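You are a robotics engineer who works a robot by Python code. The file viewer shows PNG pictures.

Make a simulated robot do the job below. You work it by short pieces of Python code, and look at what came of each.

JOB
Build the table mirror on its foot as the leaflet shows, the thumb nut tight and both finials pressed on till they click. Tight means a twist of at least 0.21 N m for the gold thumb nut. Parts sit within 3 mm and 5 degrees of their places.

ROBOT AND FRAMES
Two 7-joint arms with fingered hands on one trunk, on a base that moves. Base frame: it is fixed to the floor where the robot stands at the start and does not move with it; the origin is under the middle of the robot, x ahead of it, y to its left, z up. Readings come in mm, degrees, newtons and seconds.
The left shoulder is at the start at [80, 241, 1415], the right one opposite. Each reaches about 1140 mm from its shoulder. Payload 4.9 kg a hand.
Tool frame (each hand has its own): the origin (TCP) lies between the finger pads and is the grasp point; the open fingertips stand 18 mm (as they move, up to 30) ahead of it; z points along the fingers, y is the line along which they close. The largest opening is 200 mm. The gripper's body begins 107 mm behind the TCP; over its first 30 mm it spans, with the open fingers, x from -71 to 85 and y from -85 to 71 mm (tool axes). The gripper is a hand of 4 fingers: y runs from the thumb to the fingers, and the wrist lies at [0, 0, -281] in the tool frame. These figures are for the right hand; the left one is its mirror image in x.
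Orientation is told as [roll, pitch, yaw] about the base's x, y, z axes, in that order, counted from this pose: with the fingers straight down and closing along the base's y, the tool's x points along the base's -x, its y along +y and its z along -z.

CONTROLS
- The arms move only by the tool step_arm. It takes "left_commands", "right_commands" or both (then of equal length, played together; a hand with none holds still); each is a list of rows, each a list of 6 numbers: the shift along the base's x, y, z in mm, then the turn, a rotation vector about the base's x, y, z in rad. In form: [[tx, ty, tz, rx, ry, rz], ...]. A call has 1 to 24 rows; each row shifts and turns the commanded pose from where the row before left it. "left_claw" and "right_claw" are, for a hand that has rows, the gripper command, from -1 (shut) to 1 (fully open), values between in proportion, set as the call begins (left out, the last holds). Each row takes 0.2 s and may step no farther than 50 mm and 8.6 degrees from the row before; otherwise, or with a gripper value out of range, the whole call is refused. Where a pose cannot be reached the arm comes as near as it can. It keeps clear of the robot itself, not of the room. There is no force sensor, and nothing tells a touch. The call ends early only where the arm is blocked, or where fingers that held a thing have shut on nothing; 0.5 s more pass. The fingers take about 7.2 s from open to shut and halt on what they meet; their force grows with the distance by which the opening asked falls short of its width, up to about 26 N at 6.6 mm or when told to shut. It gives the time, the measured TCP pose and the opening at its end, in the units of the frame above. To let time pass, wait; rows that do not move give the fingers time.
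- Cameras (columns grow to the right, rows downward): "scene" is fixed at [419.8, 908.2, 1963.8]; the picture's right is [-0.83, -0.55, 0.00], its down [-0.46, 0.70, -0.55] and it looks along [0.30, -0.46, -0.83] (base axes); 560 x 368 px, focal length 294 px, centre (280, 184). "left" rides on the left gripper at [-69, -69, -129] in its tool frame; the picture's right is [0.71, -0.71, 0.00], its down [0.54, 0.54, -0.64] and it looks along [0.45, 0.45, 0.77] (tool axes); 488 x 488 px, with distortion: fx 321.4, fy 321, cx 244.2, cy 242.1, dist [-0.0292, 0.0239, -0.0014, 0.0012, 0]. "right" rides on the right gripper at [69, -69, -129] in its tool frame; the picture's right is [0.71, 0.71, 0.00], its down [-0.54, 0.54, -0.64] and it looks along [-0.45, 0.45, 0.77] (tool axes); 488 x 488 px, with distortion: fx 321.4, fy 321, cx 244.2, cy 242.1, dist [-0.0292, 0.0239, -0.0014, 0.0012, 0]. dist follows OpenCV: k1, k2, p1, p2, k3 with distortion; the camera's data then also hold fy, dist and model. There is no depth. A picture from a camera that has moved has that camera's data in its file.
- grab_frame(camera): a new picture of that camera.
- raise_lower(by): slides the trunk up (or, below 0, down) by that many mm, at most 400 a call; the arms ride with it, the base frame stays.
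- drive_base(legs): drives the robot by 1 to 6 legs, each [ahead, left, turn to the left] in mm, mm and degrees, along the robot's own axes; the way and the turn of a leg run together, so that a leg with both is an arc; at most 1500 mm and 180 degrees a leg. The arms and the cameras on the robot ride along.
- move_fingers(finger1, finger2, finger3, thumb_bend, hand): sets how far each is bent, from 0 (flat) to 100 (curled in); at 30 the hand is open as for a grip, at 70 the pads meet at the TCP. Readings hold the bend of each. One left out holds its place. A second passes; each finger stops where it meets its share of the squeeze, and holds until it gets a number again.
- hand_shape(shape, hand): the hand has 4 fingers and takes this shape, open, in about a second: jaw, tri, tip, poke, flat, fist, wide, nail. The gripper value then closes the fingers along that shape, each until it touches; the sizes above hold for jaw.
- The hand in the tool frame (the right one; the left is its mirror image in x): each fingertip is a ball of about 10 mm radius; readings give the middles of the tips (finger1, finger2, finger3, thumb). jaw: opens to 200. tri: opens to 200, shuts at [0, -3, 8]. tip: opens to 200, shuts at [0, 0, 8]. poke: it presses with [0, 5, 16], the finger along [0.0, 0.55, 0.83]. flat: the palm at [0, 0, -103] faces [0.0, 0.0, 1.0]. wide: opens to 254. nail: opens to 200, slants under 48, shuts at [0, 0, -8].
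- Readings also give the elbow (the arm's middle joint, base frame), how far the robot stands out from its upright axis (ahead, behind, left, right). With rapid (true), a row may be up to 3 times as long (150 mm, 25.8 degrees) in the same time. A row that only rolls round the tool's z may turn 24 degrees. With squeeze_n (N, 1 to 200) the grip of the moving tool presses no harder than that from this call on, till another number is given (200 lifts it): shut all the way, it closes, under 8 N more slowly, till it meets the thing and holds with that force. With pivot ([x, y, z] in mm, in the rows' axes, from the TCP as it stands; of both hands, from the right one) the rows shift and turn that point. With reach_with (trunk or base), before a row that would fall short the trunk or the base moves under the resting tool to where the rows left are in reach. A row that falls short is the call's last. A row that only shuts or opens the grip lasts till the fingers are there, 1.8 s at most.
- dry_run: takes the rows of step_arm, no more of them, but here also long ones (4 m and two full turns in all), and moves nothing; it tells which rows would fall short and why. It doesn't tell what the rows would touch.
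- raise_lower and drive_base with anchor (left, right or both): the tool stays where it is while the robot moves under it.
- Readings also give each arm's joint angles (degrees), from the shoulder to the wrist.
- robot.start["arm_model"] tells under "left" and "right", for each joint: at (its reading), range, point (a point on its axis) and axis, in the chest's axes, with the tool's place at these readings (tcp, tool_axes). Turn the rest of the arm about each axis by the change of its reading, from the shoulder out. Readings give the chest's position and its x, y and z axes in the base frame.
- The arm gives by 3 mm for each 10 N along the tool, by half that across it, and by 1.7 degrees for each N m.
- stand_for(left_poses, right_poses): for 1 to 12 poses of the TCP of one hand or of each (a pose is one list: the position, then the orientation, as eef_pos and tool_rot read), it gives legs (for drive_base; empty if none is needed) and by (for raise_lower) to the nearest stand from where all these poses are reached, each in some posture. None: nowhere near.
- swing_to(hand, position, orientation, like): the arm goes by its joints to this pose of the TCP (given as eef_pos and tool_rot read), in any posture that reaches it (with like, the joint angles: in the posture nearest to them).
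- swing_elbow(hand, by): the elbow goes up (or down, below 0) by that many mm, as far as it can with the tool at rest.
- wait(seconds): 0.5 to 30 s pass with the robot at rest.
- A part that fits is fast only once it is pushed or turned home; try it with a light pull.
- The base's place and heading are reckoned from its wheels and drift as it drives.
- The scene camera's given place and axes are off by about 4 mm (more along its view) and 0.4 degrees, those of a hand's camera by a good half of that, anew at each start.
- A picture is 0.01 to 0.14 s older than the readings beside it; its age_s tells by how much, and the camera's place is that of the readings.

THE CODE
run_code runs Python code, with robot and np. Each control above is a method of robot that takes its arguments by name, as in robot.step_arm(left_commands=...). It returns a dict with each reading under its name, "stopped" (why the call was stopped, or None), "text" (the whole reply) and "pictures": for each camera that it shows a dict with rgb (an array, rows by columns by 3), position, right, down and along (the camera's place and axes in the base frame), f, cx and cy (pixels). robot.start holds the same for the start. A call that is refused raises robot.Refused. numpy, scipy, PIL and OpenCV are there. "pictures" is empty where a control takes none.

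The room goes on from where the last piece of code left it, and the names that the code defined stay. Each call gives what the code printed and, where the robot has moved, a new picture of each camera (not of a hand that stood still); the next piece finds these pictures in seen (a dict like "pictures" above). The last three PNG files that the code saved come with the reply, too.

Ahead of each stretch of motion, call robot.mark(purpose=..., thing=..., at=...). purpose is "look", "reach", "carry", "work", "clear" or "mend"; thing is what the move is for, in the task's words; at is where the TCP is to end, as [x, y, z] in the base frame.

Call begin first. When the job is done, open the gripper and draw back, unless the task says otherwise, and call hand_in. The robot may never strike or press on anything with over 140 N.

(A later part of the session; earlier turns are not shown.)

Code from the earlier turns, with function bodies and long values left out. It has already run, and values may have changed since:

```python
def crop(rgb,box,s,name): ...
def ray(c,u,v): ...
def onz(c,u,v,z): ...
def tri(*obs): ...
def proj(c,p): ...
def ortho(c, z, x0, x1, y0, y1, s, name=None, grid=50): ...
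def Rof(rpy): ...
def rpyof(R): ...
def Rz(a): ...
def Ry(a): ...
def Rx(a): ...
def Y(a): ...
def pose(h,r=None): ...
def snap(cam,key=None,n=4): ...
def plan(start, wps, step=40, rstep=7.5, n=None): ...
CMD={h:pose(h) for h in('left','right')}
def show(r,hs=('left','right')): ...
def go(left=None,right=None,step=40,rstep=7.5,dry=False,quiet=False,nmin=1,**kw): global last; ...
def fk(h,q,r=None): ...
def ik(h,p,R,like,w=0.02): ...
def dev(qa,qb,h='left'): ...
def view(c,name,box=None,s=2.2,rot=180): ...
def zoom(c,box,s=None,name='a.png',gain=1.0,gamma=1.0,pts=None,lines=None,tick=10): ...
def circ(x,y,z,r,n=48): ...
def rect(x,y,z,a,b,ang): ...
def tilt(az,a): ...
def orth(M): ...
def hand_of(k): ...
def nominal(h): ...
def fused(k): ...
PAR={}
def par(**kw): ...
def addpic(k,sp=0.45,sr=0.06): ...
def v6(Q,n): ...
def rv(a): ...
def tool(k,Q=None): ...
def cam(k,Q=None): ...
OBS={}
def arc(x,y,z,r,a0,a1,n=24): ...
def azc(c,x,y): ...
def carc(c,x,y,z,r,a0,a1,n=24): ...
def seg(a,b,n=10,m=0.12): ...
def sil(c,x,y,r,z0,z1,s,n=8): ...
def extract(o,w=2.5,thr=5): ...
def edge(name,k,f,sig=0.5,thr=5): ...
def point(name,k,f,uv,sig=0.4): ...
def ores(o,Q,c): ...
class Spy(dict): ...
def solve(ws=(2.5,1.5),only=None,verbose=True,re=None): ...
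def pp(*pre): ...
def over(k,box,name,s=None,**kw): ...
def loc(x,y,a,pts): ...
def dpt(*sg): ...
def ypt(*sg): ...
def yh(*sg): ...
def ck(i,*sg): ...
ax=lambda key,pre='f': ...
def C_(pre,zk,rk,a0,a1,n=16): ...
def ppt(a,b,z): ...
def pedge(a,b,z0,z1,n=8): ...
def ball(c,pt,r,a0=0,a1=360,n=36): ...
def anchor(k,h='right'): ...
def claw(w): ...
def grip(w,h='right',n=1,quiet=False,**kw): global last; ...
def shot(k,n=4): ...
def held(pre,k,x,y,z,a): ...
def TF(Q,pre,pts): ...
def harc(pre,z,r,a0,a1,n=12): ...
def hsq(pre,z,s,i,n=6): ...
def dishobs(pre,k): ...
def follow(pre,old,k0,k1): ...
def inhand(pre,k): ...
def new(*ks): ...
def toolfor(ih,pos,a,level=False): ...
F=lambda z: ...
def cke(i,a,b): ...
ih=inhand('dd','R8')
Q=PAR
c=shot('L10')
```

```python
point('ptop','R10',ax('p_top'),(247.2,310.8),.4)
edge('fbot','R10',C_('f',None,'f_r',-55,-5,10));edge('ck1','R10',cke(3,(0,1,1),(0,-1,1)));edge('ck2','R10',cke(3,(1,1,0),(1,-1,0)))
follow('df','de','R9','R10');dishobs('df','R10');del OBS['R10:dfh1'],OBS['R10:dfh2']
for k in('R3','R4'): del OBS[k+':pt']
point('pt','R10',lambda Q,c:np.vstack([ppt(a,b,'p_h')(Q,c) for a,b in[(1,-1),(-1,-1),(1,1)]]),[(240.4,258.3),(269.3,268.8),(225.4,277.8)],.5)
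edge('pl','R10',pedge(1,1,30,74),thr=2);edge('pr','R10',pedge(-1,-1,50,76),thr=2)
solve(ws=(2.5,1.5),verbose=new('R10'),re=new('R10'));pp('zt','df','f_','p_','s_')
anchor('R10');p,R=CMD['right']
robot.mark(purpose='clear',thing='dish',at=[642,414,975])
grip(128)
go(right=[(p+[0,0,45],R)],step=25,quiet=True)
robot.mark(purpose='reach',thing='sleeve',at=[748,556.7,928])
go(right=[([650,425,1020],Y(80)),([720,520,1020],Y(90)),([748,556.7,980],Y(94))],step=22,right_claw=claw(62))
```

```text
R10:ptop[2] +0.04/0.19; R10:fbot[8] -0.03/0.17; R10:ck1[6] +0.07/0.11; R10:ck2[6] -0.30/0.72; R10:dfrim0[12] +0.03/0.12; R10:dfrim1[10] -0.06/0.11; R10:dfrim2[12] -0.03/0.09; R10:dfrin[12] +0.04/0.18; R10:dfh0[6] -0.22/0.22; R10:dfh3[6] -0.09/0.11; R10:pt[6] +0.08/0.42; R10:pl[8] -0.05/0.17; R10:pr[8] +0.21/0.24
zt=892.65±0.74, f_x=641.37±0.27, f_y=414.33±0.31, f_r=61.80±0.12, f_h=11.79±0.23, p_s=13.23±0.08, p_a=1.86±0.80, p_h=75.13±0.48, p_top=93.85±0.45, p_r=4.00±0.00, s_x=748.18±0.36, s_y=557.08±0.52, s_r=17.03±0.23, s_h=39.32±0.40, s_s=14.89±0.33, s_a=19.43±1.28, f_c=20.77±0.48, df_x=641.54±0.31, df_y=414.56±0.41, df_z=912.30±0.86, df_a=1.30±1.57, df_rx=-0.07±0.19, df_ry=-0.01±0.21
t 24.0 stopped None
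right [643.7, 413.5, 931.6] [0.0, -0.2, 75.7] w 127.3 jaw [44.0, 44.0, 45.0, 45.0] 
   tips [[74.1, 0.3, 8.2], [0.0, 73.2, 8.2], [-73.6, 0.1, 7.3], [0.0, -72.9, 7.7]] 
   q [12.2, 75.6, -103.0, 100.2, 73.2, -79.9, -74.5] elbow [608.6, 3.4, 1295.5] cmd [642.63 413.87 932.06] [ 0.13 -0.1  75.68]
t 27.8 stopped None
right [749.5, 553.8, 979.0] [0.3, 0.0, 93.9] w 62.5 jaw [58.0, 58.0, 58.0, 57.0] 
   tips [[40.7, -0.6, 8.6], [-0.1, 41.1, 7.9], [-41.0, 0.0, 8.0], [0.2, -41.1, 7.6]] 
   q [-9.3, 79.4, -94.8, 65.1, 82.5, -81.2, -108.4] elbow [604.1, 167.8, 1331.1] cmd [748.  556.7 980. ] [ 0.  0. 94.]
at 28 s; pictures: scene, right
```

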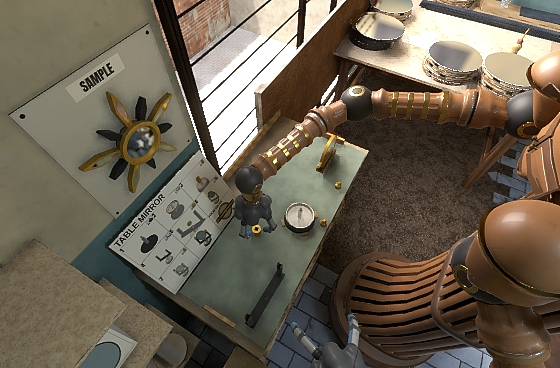

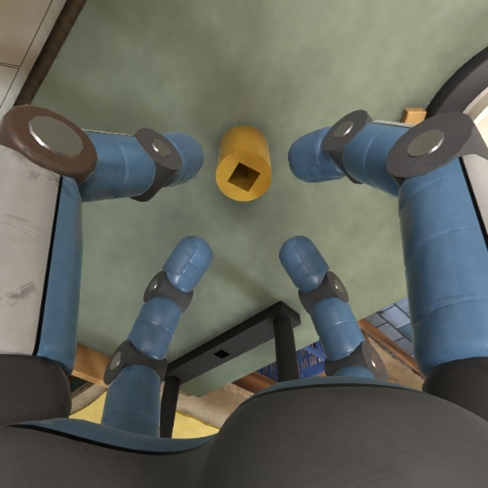

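```python
c=shot('R11')
def ssq(i): return lambda Q,c: loc(Q['s_x'],Q['s_y'],Q['s_a']+90*i,seg([Q['s_s']/2,-Q['s_s']/2,Q['zt']+Q['s_h']],[Q['s_s']/2,Q['s_s']/2,Q['zt']+Q['s_h']],7,.2))
edge('sbot','R11',C_('s',None,'s_r',-70,70,10));edge('stop2','R11',C_('s','s_h','s_r',100,260,12))
for i in range(4): edge(f'sh{i}','R11',ssq(i))
def ye(a,b,m=.12,n=10): return lambda Q,c: seg(*ypt(a,b)(Q,c),n,m)
edge('y1','R11',ye((1,-1,0),(1,.8,0)));edge('y2','R11',ye((1,-1,0),(-1,-1,0),.2,5))
solve(ws=(3,2,1.5),verbose=new('R11'),re=new('R11'));pp('zt','s_','y_');print(tool('R11')[0])
anchor('R11')
go(right=[([PAR['s_x'],PAR['s_y'],945],Y(94)),([PAR['s_x'],PAR['s_y'],PAR['zt']+34],Y(94))],step=18)
grip(0,squeeze_n=15)
c=shot('R12');zoom(c,(150,130,340,290),6,'a.png')
```

```text
R11 fused [748.93 554.72 979.65] [ 0.31 -0.   93.89]
R11:sbot[10] -0.12/0.16; R11:stop2[12] +0.03/0.10; R11:sh0[7] +0.10/0.11; R11:sh1[7] -0.04/0.10; R11:sh2[7] -0.06/0.07; R11:sh3[7] +0.03/0.11; R11:y1[10] +0.00/0.05; R11:y2[5] -0.05/0.07
zt=892.98±0.70, y_x=580.77±0.39, y_y=737.75±0.36, y_a=2.10±0.14, y_l=205.25±0.57, y_w=31.34±0.35, y_h=12.52±0.29, y_s=14.30±0.29, y_u=94.00±0.00, y_ur=9.00±0.00, y_top=124.00±0.00, s_x=748.09±0.31, s_y=556.98±0.35, s_r=17.06±0.11, s_h=39.43±0.30, s_s=14.81±0.12, s_a=19.32±0.87
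[749.08 554.65 979.36]
t 29.5 stopped None
right [746.7, 557.6, 928.5] [-0.1, -0.2, 94.3] w 62.5 jaw [58.0, 58.0, 58.0, 57.0] 
   tips [[40.7, -0.6, 8.6], [-0.1, 41.1, 7.9], [-41.0, 0.0, 8.0], [0.2, -41.1, 7.6]] 
   q [-10.7, 76.5, -97.0, 62.0, 80.9, -77.2, -109.8] elbow [596.8, 176.5, 1307.0] cmd [748.09 556.98 926.98] [ 0.  0. 94.]
t 31.4 stopped None
right [746.5, 557.7, 928.2] [-0.1, -0.2, 94.3] w 29.2 jaw [64.0, 65.0, 65.0, 64.0] 
   tips [[24.2, 1.6, 8.6], [0.7, 23.1, 8.4], [-22.3, -0.6, 7.5], [0.9, -24.3, 8.3]] 
   q [-10.7, 76.5, -97.0, 62.0, 80.9, -77.2, -109.8] elbow [596.8, 176.5, 1307.0] cmd [748.09 556.98 926.98] [ 0.  0. 94.]
R12 fused [747.29 558.03 928.14] [-0.1  -0.18 94.31]
at 31 s; pictures: scene, right, a.png
```

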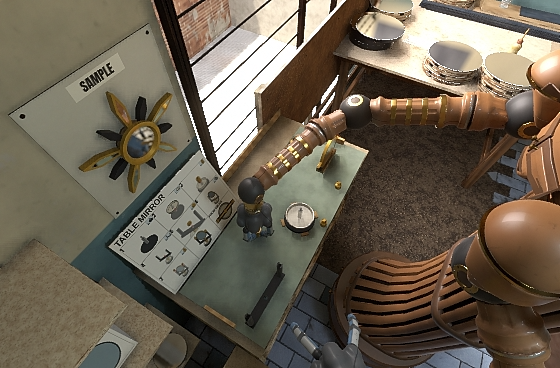

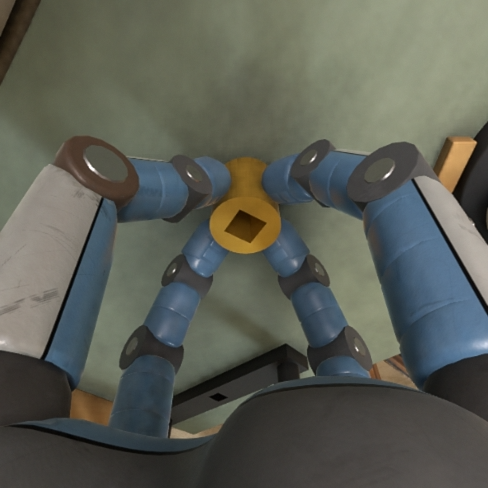

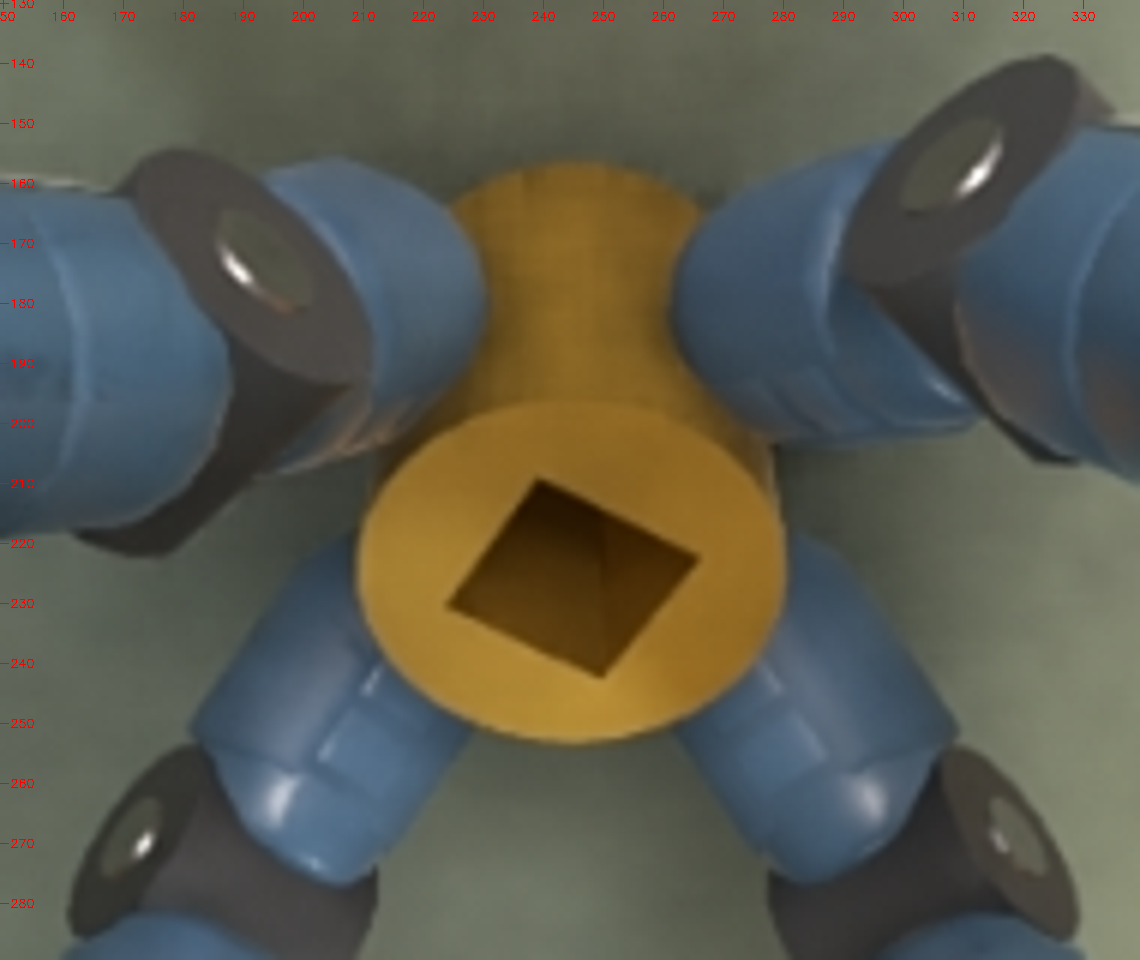

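```python
def sleeveobs(pre,k):
    edge(pre+'top',k,harc(pre,'s_h','s_r',80,280,20));edge(pre+'top2',k,harc(pre,'s_h','s_r',-50,50,10),thr=1.5);edge(pre+'bot',k,harc(pre,0,'s_r',-38,38,10))
    for i in range(4): edge(f'{pre}h{i}',k,hsq(pre,'s_h','s_s',i,8))
held('sa','R12',747.5,557.5,PAR['zt'],19.3);sleeveobs('sa','R12')
edge('y1','R12',ye((1,-1,0),(1,.5,0)));edge('y2','R12',ye((1,-1,0),(-1,-1,0),.2,5))
solve(ws=(3,2,1.5),verbose=new('R12'),re=new('R12'));pp('sa')
anchor('R12');ih=inhand('sa','R12');print(ih[0])
robot.mark(purpose='carry',thing='sleeve',at=[641.4,414.3,952])
go(right=[([742,549,965],Y(93)),([700,492,1030],Y(85)),toolfor(ih,F(106),1.9),toolfor(ih,F(99),1.9)],step=28)
c=shot('R13');Q=PAR
zoom(c,(130,50,370,270),5,'a.png',lines=[circ(*F(Q['p_top']),3),rect(*F(Q['p_h']),13,13,1.5),circ(*F(19.7+Q['d_h']),Q['d_ri'])])
```

```text
R12:satop[20] +0.01/0.09; R12:satop2[10] -0.00/0.14; R12:sabot[10] -0.01/0.11; R12:sah0[8] -0.00/0.05; R12:sah1[8] +0.00/0.09; R12:sah2[8] -0.01/0.06; R12:sah3[8] +0.01/0.06; R12:y1[10] -0.02/0.06; R12:y2[5] -0.06/0.08
sa_x=747.49±0.52, sa_y=557.89±0.48, sa_z=894.17±0.89, sa_a=18.16±0.95, sa_rx=-0.14±0.32, sa_ry=-0.22±0.32
[ 0.05 -0.24 33.9 ]
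t 34.1 stopped None
right [641.9, 415.8, 1026.2] [-0.2, 0.3, 78.2] w 28.9 jaw [64.0, 65.0, 65.0, 64.0] 
   tips [[24.4, -0.2, 8.8], [0.7, 23.1, 8.4], [-22.3, -0.6, 7.5], [0.9, -24.3, 8.3]] 
   q [12.4, 82.2, -96.9, 104.8, 80.5, -85.5, -74.8] elbow [621.5, 3.1, 1349.4] cmd [ 641.14  414.37 1025.93] [ 0.    0.   78.07]
R13 fused [ 641.8   416.18 1026.7 ] [-0.21  0.33 78.2 ]
at 34 s; pictures: scene, right, a.png
```

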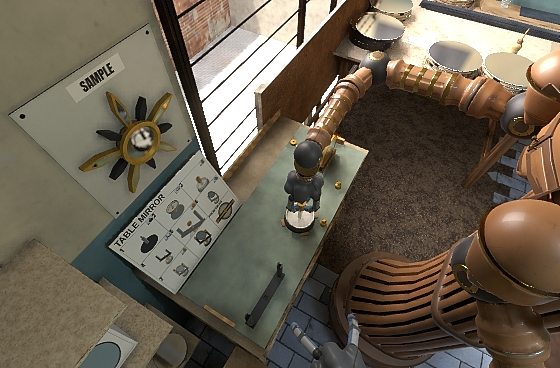

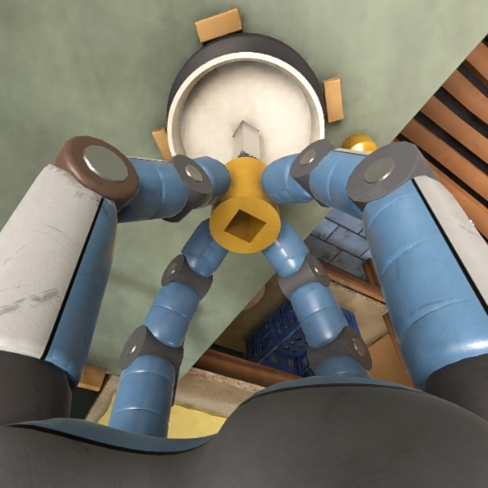

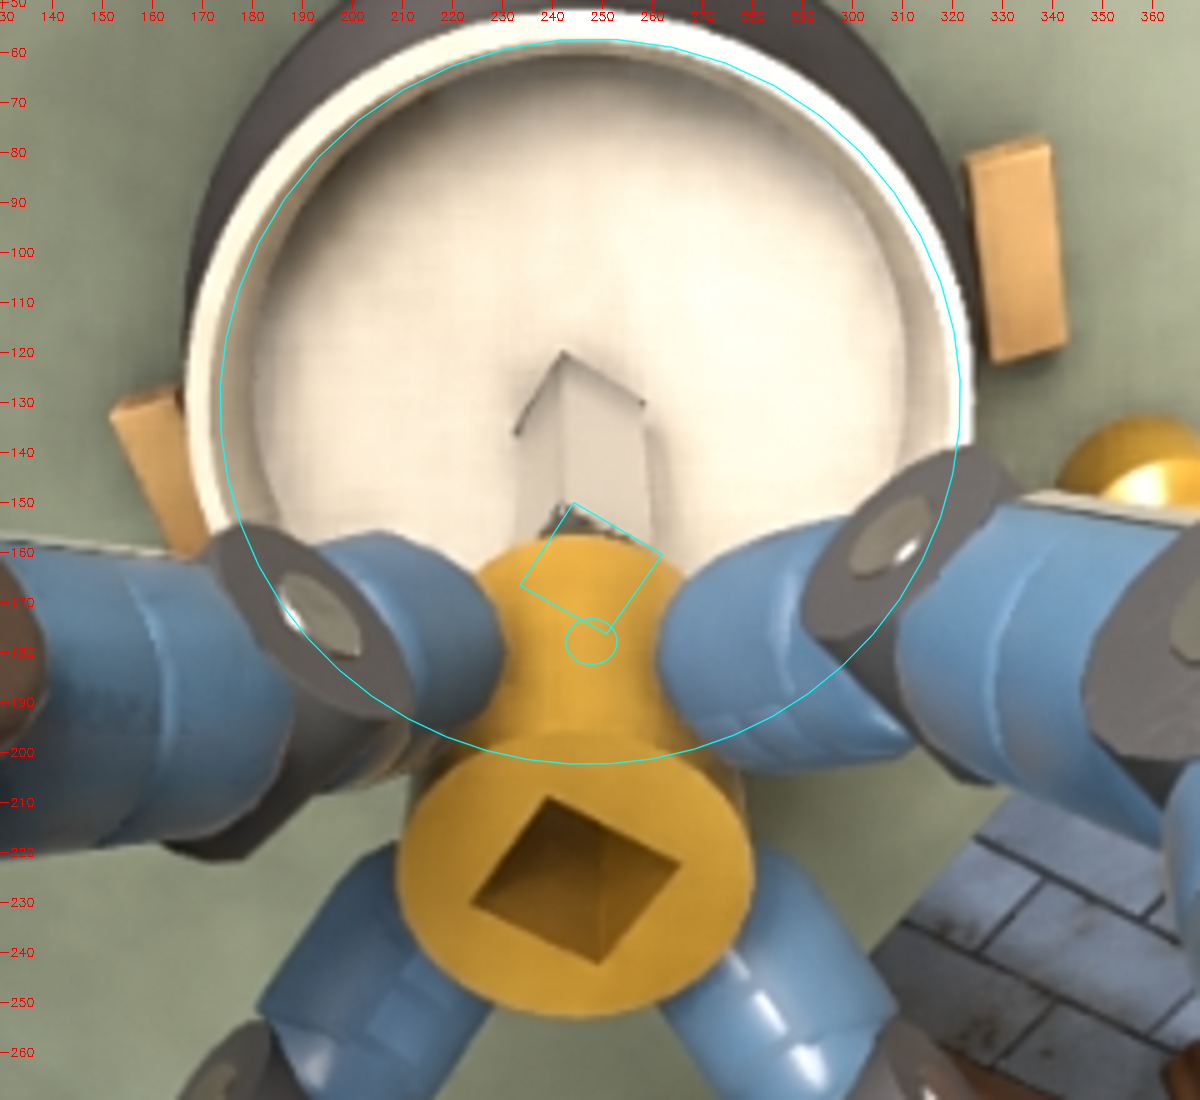

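```python
held('dz','R13',*F(19.7),1.8)
def baseobs(k,rin=(-90,90),fb=((-60,-10),(40,70)),ck=True):
    edge('dzrin',k,harc('dz','d_h','d_ri',*rin,24))
    for j,a in enumerate(fb): edge(f'fbot{j}',k,C_('f',None,'f_r',*a,8))
    if ck: edge('ck1',k,cke(3,(0,1,1),(0,-1,1)))
baseobs('R13');follow('sb','sa','R12','R13');sleeveobs('sb','R13')
edge('ck3','R13',cke(2,(1,1,1),(1,-1,1)));edge('ck4','R13',cke(2,(0,-1,1),(1,-1,1)))
solve(ws=(3,2,1.5),verbose=new('R13'),re=new('R13'));pp('zt','f_','sb','dz')
anchor('R13');ih=inhand('sb','R13');print(ih[0],tool('R13')[0])
if np.hypot(PAR['sb_x']-PAR['f_x'],PAR['sb_y']-PAR['f_y'])<3:
    go(right=[toolfor(ih,F(95),1.9),toolfor(ih,F(79),1.9)],step=8)
    c=shot('R14');baseobs('R14');follow('sc','sb','R13','R14');sleeveobs('sc','R14')
    edge('ck3','R14',cke(2,(1,1,1),(1,-1,1)))
    solve(ws=(3,2,1.5),verbose=new('R14'),re=new('R14'));pp('zt','f_','sc','dz','p_a');over('R14',(130,0,370,270),'a.png',4)
```

```text
R13:dzrin[23] -0.00/0.07; R13:fbot0[8] +0.15/0.35; R13:fbot1[7] -0.55/0.76; R13:ck1[6] -0.07/0.11; R13:sbtop[20] +0.03/0.10; R13:sbtop2[10] -0.01/0.10; R13:sbbot[9] -0.14/0.51; R13:sbh0[8] +0.02/0.04; R13:sbh1[8] -0.07/0.12; R13:sbh2[8] -0.01/0.07; R13:sbh3[8] -0.02/0.05; R13:ck3[6] +0.20/0.22; R13:ck4[6] +0.17/0.20
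zt=893.01±0.68, f_x=641.43±0.25, f_y=414.41±0.29, f_r=61.84±0.11, f_h=11.73±0.23, f_c=20.70±0.48, dz_x=641.77±0.56, dz_y=414.76±0.69, dz_z=912.48±1.35, dz_a=1.80±30.00, dz_rx=-0.04±1.56, dz_ry=-0.19±1.37, sb_x=641.38±0.38, sb_y=415.25±0.44, sb_z=992.69±0.90, sb_a=1.74±0.95, sb_rx=-0.79±0.30, sb_ry=0.15±0.34
[ 0.17 -0.34 33.86] [ 641.02  415.71 1026.54]
t 35.1 stopped None
right [640.6, 414.3, 1004.9] [0.1, 0.0, 78.2] w 28.9 jaw [64.0, 65.0, 65.0, 64.0] 
   tips [[24.4, -0.2, 8.8], [0.7, 23.1, 8.4], [-22.3, -0.6, 7.5], [0.9, -24.3, 8.3]] 
   q [12.6, 80.6, -98.2, 104.2, 78.6, -84.3, -75.4] elbow [617.6, -0.3, 1333.4] cmd [ 641.13  414.64 1005.88] [ 0.    0.   78.34]
R14 fused [ 641.19  414.97 1005.44] [ 0.02  0.02 78.21]
R14:dzrin[22] -0.02/0.12; R14:fbot0[8] +0.10/0.35; R14:fbot1[7] -0.40/0.69; R14:ck1[6] -0.06/0.13; R14:sctop[20] +0.03/0.09; R14:sctop2[10] -0.02/0.13; R14:scbot[10] -0.01/0.08; R14:sch0[8] +0.05/0.07; R14:sch1[8] -0.07/0.13; R14:sch2[8] -0.00/0.05; R14:sch3[8] -0.00/0.05; R14:ck3[6] +0.10/0.14
zt=893.10±0.67, f_x=641.36±0.25, f_y=414.55±0.29, f_r=61.91±0.11, f_h=11.64±0.23, p_a=1.88±0.80, f_c=20.62±0.48, dz_x=641.68±0.47, dz_y=414.83±0.56, dz_z=912.34±1.15, dz_a=1.80±30.00, dz_rx=0.06±1.14, dz_ry=-0.28±1.07, sc_x=641.59±0.36, sc_y=414.23±0.42, sc_z=971.32±0.88, sc_a=2.34±0.95, sc_rx=-0.06±0.29, sc_ry=0.27±0.32
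at 35 s; pictures: scene, right, a.png
```

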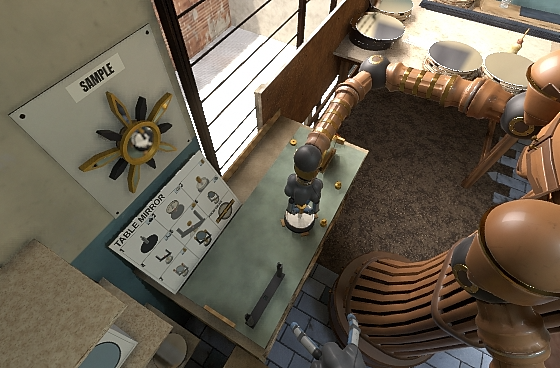

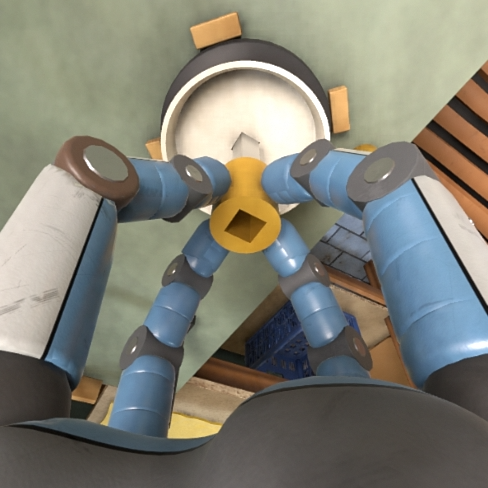

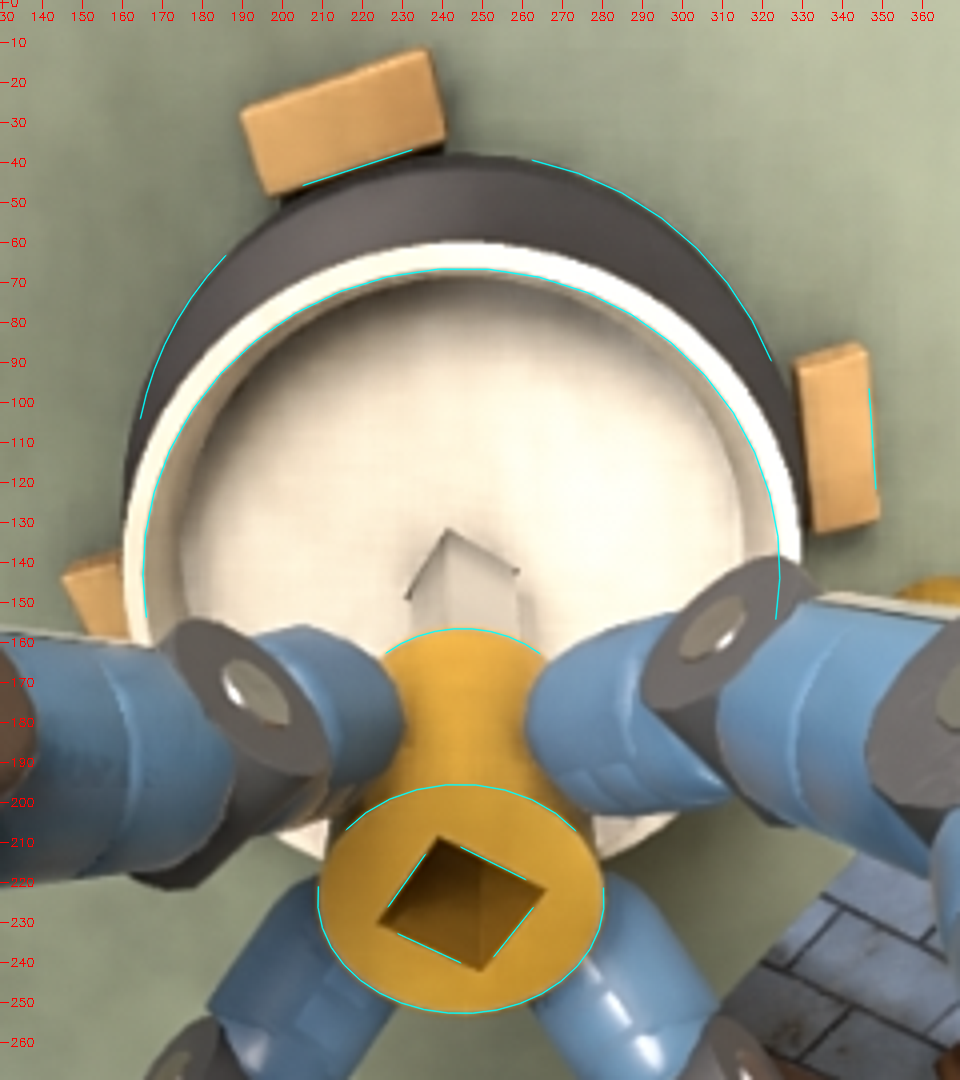

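```python
anchor('R14');ih=inhand('sc','R14')
go(right=[toolfor(ih,F(68),1.9)],step=4)
c=shot('R15');follow('sd','sc','R14','R15');sleeveobs('sd','R15');baseobs('R15',rin=(-80,80))
solve(ws=(3,2,1.5),verbose=False,re=new('R15'));pp('sd');print(inhand('sd','R15')[0],PAR['sd_z']-PAR['zt'])
if PAR['sd_z']-PAR['zt']<69.5 and abs(inhand('sd','R15')[0][2]-ih[0][2])<.6:
    go(right=[toolfor(ih,F(28),1.9),toolfor(ih,F(23.3),1.9)],step=9)
    c=shot('R16');follow('se','sd','R15','R16');sleeveobs('se','R16');baseobs('R16',rin=(-45,45),fb=((-45,-5),))
    solve(ws=(3,2,1.5),verbose=new('R16'),re=new('R16'));pp('se','zt');print(inhand('se','R16')[0],PAR['se_z']-PAR['zt'])
zoom(c,(150,130,340,290),6,'a.png')
```

```text
t 36.1 stopped None
right [642.3, 414.4, 993.2] [0.0, 0.1, 77.7] w 28.9 jaw [64.0, 65.0, 65.0, 64.0] 
   tips [[24.4, -0.2, 8.8], [0.7, 23.1, 8.4], [-22.3, -0.6, 7.5], [0.9, -24.3, 8.3]] 
   q [12.6, 79.8, -98.8, 103.8, 77.8, -83.9, -75.1] elbow [617.6, -1.4, 1331.2] cmd [641.1  414.71 994.87] [ 0.    0.   77.77]
R15 fused [641.64 415.12 994.48] [ 0.03 -0.02 77.71]
sd_x=641.50±0.35, sd_y=414.32±0.41, sd_z=960.69±0.89, sd_a=1.81±0.95, sd_rx=-0.01±0.29, sd_ry=0.29±0.33
[ 0.08 -0.24 33.8 ] 67.57032264507666
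t 37.5 stopped None
right [640.8, 414.4, 951.7] [0.0, 0.1, 77.7] w 28.8 jaw [64.0, 65.0, 65.0, 64.0] 
   tips [[24.4, -0.2, 8.8], [0.7, 23.1, 8.4], [-22.3, -0.6, 7.5], [0.9, -24.3, 8.3]] 
   q [12.2, 77.0, -101.9, 101.6, 74.6, -81.2, -75.7] elbow [610.1, 3.4, 1306.0] cmd [641.11 414.82 950.19] [ 0.    0.   77.77]
R16 fused [641.15 414.61 950.97] [-0.03  0.05 77.73]
R16:setop[17] -0.02/0.19; R16:setop2[10] +0.09/0.20; R16:sebot[10] +0.02/0.10; R16:seh0[6] -0.28/0.54; R16:seh1[4] +0.73/0.97; R16:seh2[3] -0.82/0.92; R16:seh3[8] -0.16/0.34; R16:dzrin[24] +0.00/0.16; R16:fbot0[8] +0.04/0.15; R16:ck1[6] +0.06/0.08
zt=893.11±0.67, se_x=641.22±0.35, se_y=414.23±0.40, se_z=917.00±0.91, se_a=0.03±1.33, se_rx=-0.26±0.29, se_ry=-0.16±0.33
[ 0.07 -0.45 33.86] 23.883683060080216
at 38 s; pictures: scene, right, a.png
```

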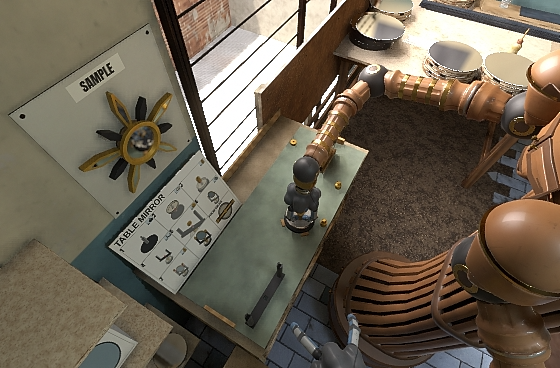

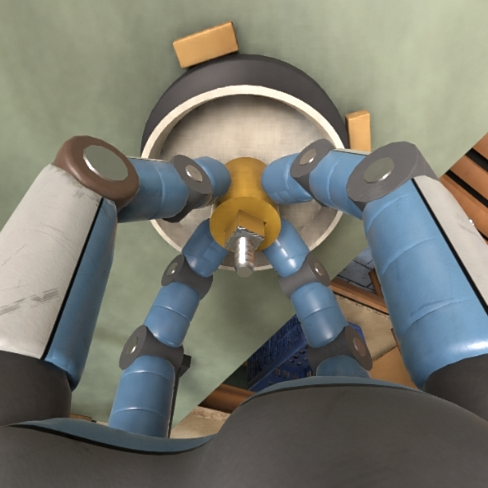

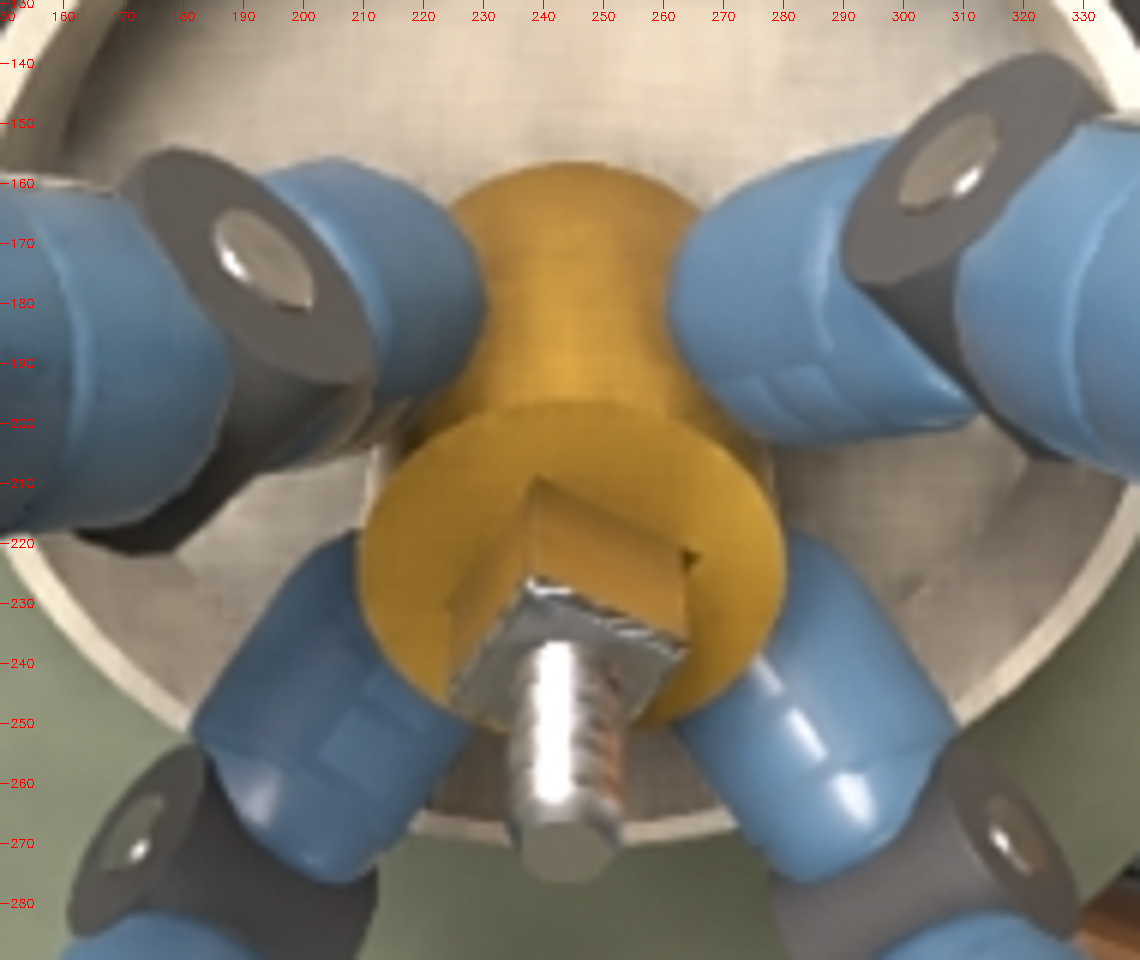

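```python
for i in range(4): OBS.pop(f'R16:seh{i}')
point('ptop','R16',ax('p_top'),(243.9,271.6),.4)
par(u_r=9.5,y_u=93)
def usil(sg,s,z0,z1):
    def f(Q,c):
        x,y,_=loc(Q['y_x'],Q['y_y'],Q['y_a'],[0,sg*Q['y_u'],0])[0];return sil(c,x,y,Q['u_r'],Q['zt']+z0,Q['zt']+z1,s)
    return f
for s in(1,-1):
    edge(f'u{s}','R7',usil(-1,s,55,105));edge(f'u{s}','R3',usil(-1,s,55,105));edge(f'v{s}','R3',usil(1,s,30,105));edge(f'u{s}','L4',usil(-1,s,25,65));edge(f'v{s}','L4',usil(1,s,35,48));edge(f'v{s}','L2',usil(1,s,40,100));edge(f'u{s}','R11',usil(-1,s,35,68))
solve(ws=(2.5,1.5),verbose=lambda n:':u' in n or ':v' in n,re=lambda n:':u' in n or ':v' in n);pp('y_','u_','f_','p_')
def intool(k,u,v,ax_,val):
    c=cam(k);o,d=ray(c,u,v);o=c['tR'].T@(o-c['tp']);d=c['tR'].T@d;return o+d*(val-o[ax_])/d[ax_]
for k,a,b in[('R16',(380,168),(102,160)),('R16',(309,157),(194,173)),('R11',(426,143),(55,135))]:
    print(k,[intool(k,*a,1,w) for w in(-11,-14)],[intool(k,*b,0,w) for w in(11,14)])
c=shot('L16');pt,Rt=tool('R16')
zoom(c,(160,260,320,430),6,'a.png',gain=1.5,gamma=.7,lines=[sil(c,pt[0],pt[1],r_,950,1100,s) for r_ in(70,84) for s in(1,-1)])
zoom(cam('R16'),(0,120,488,440),3,'b.png',gamma=.7,tick=20)
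c=cam('L4');Q=PAR;x,y,_=loc(Q['y_x'],Q['y_y'],Q['y_a'],[0,-Q['y_u'],0])[0]
zoom(c,(290,270,340,315),18,'c.png',gain=1.5,gamma=.7,lines=[circ(x,y,Q['zt']+124,Q['u_r']),circ(x,y,Q['zt']+106,Q['u_r'])])
```

```text
R7:u1[8] -0.01/0.09; R3:u1[8] +0.02/0.10; R3:v1[8] +0.04/0.11; L4:u1[8] -0.02/0.10; L4:v1[8] -0.11/0.13; L2:v1[8] +0.06/0.11; R11:u1[8] -0.08/0.48; R7:u-1[8] +0.06/0.12; R3:u-1[8] -0.09/0.17; R3:v-1[8] -0.09/0.15; L4:u-1[8] -0.04/0.12; L4:v-1[8] +0.08/0.10; L2:v-1[8] -0.02/0.08; R11:u-1[8] -0.07/0.31
f_x=641.37±0.23, f_y=414.68±0.28, f_r=61.93±0.11, f_h=11.61±0.22, p_s=13.25±0.08, p_a=1.87±0.80, p_h=74.60±0.40, p_top=93.34±0.35, p_r=4.00±0.00, y_x=580.92±0.33, y_y=737.96±0.33, y_a=2.08±0.10, y_l=205.12±0.53, y_w=31.33±0.34, y_h=12.52±0.29, y_s=14.29±0.29, y_u=90.60±0.23, y_ur=9.00±0.00, y_top=124.00±0.00, f_c=20.58±0.48, u_r=9.65±0.06
R16 [array([ 62.91, -11.  , -47.58]), array([ 63.07, -14.  , -51.97])] [array([ 11.  , -65.95, -47.32]), array([ 14.  , -65.94, -51.72])]
R16 [array([ 44.98, -11.  , -13.9 ]), array([ 46.11, -14.  , -20.13])] [array([ 11.  , -38.49, -18.05]), array([ 14.  , -39.99, -24.05])]
R11 [array([ 74.69, -11.  , -50.45]), array([ 74.21, -14.  , -54.68])] [array([ 11.  , -77.59, -50.6 ]), array([ 14.  , -76.94, -54.82])]
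L16 fused [ 337.86  792.19 1072.86] [ 14.71  13.99 177.71]
at 38 s; pictures: a.png, b.png, c.png
```

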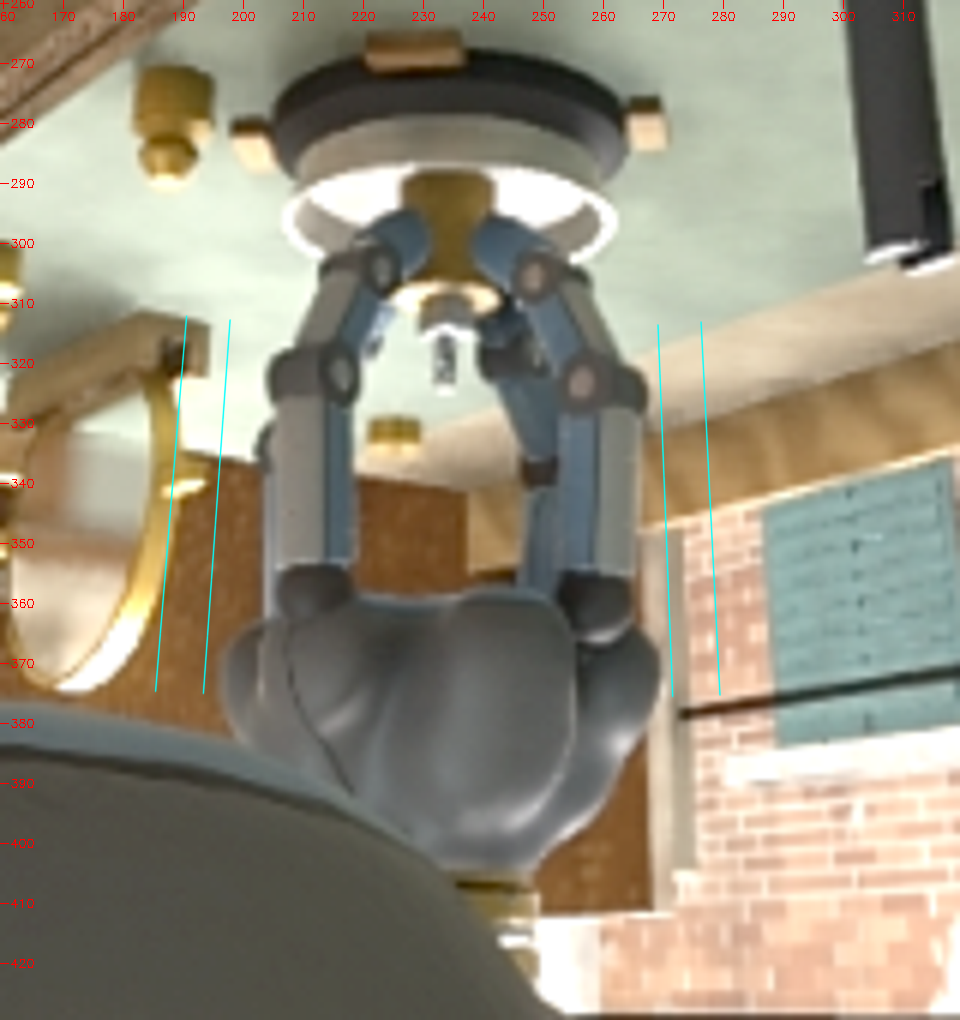

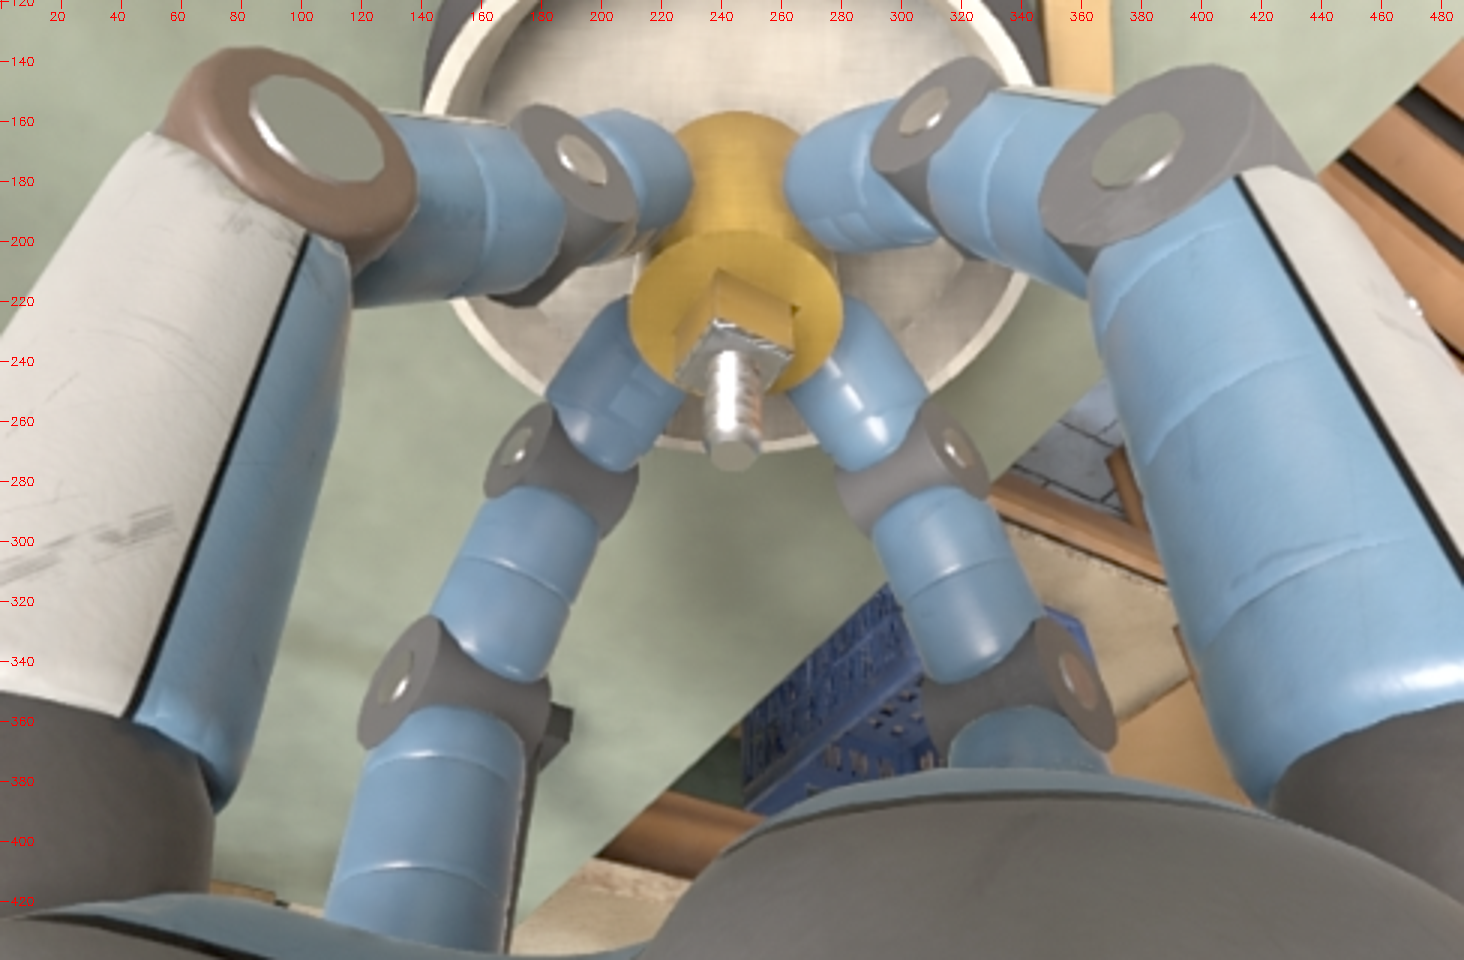

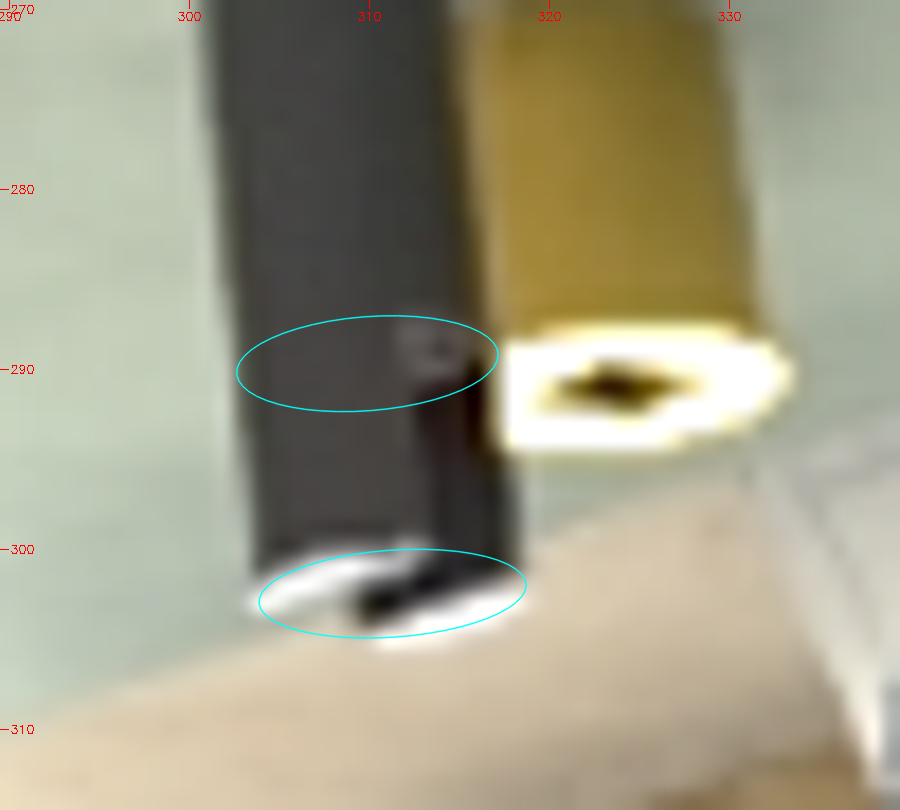

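```python
anchor('R16');p,R=CMD['right'];ya=PAR['y_a']+135
w=[(p+[0,0,62],Y(80)),([630,480,1055],Y(92)),([586,700,1060],Y(132)),([PAR['y_x'],PAR['y_y'],1040],Y(ya)),([PAR['y_x'],PAR['y_y'],965],Y(ya))]
t=robot.dry_run(right_commands=plan(CMD['right'],w,35))['text'];print(t)
if 'every row is in reach' in t:
    robot.mark(purpose='clear',thing='sleeve',at=[641,414,1013])
    grip(48)
    robot.mark(purpose='reach',thing='yoke',at=[581,738,911.5])
    go(right=w,step=35,right_claw=claw(72))
    c=shot('R17');view(c,'a.png',rot=0)
```

```text
every row is in reach
right fingertips at the last pose, as now bent (base frame): [[599.0, 721.0, 956.0], [566.0, 721.0, 956.0], [565.0, 753.0, 956.0], [598.0, 755.0, 956.0]]
t 38.7 stopped None
right [641.2, 413.2, 949.8] [0.0, 0.1, 77.7] w 49.5 jaw [61.0, 61.0, 61.0, 60.0] 
   tips [[32.8, 0.0, 8.3], [0.1, 32.9, 8.4], [-33.9, 0.0, 7.9], [0.5, -32.8, 7.8]] 
   q [12.2, 77.0, -101.9, 101.5, 74.6, -81.1, -75.8] elbow [613.2, 6.4, 1304.9] cmd [640.8  414.44 950.75] [-0.01  0.06 77.73]
t 42.6 stopped None
right [581.5, 738.6, 963.7] [-0.1, 0.1, 137.0] w 73.3 jaw [56.0, 56.0, 56.0, 55.0] 
   tips [[44.2, -0.2, 8.1], [-0.7, 44.7, 7.2], [-45.5, 0.6, 7.5], [0.4, -46.1, 7.4]] 
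   q [-33.1, 78.6, -94.1, 53.8, 83.0, -79.7, -139.2] elbow [522.4, 329.7, 1323.4] cmd [580.92 737.96 965.  ] [  0.     0.   137.08]
R17 fused [581.75 738.86 963.13] [ -0.15   0.05 137.04]
at 43 s; pictures: scene, right, a.png
```

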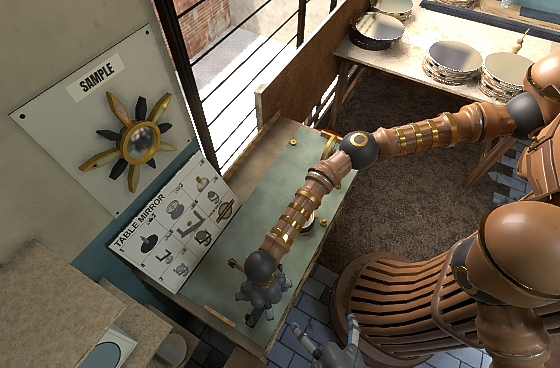

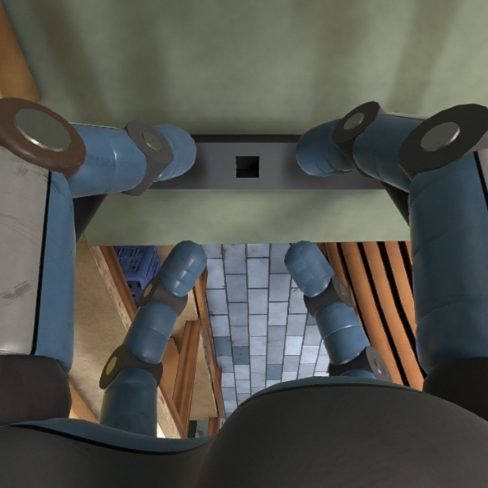

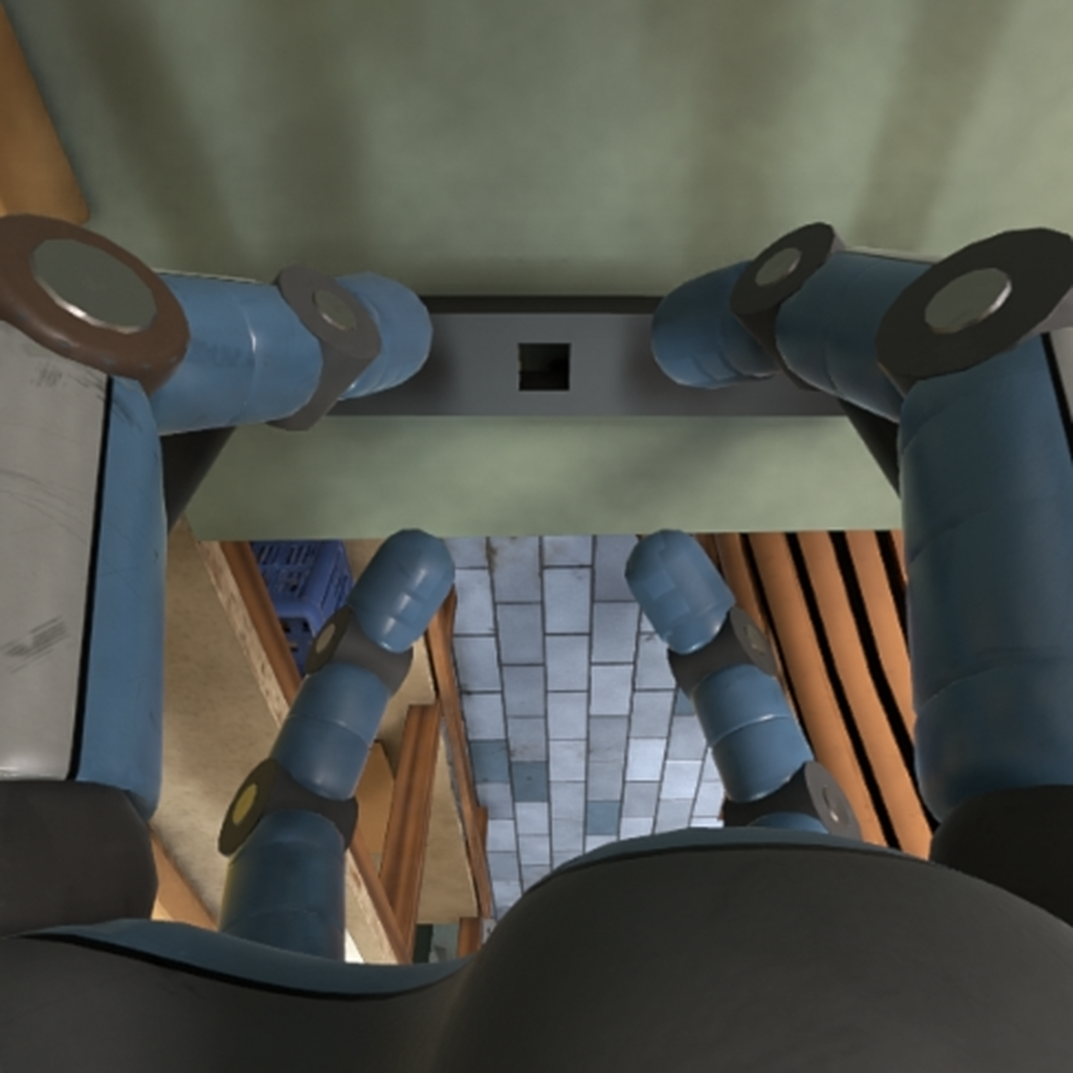

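```python
def ysq(i): return lambda Q,c: loc(Q['y_x'],Q['y_y'],Q['y_a']+90*i,seg([Q['y_s']/2,-Q['y_s']/2,Q['zt']+Q['y_h']],[Q['y_s']/2,Q['y_s']/2,Q['zt']+Q['y_h']],6,.2))
for i in range(4): edge(f'yh{i}','R17',ysq(i),thr=3)
edge('y1','R17',ye((1,-.3,0),(1,.3,0)));edge('y2','R17',ye((1,-.3,1),(1,.3,1)),thr=3);edge('y3','R17',ye((-1,-.9,1),(-1,.7,1)))
solve(ws=(3,2,1.5),verbose=new('R17'),re=new('R17'));pp('zt','y_');print(tool('R17')[0])
anchor('R17');ya=PAR['y_a']+135
go(right=[([PAR['y_x'],PAR['y_y'],922],Y(ya)),([PAR['y_x'],PAR['y_y'],PAR['zt']+18.3],Y(ya))],step=15)
grip(0,squeeze_n=18)
c=shot('R18');view(c,'a.png',rot=0)
```

```text
R17:yh0[6] -0.17/0.17; R17:yh1[6] +0.21/0.30; R17:yh2[6] -0.38/0.38; R17:yh3[6] +0.16/0.17; R17:y1[10] -0.14/0.15; R17:y2[10] +0.01/0.10; R17:y3[10] +0.03/0.10
zt=892.87±0.62, y_x=581.10±0.29, y_y=737.93±0.28, y_a=2.08±0.08, y_l=205.13±0.51, y_w=31.83±0.16, y_h=12.71±0.21, y_s=14.48±0.13, y_u=90.61±0.22, y_ur=9.00±0.00, y_top=124.00±0.00
[581.37 738.9  963.07]
t 43.7 stopped None
right [581.6, 736.6, 913.5] [0.3, 0.0, 137.0] w 73.3 jaw [56.0, 56.0, 56.0, 55.0] 
   tips [[44.2, -0.2, 8.1], [-0.7, 44.7, 7.2], [-45.5, 0.6, 7.5], [0.4, -46.1, 7.4]] 
   q [-34.8, 75.4, -95.6, 49.3, 82.4, -76.2, -141.3] elbow [511.6, 335.8, 1298.0] cmd [581.1  737.93 911.17] [  0.     0.   137.08]
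t 45.6 stopped None
right [583.8, 736.5, 911.7] [0.3, 0.0, 137.0] w 49.3 jaw [63.0, 63.0, 63.0, 60.0] 
   tips [[29.4, -2.5, 5.8], [-4.1, 28.9, 5.4], [-30.1, 4.3, 5.8], [-0.7, -30.1, 6.8]] 
   q [-34.8, 75.4, -95.6, 49.4, 82.3, -76.1, -141.2] elbow [511.3, 336.1, 1299.6] cmd [581.1  737.93 911.17] [  0.     0.   137.08]
R18 fused [583.09 736.65 912.32] [  0.17  -0.04 136.95]
at 46 s; pictures: scene, right, a.png
```

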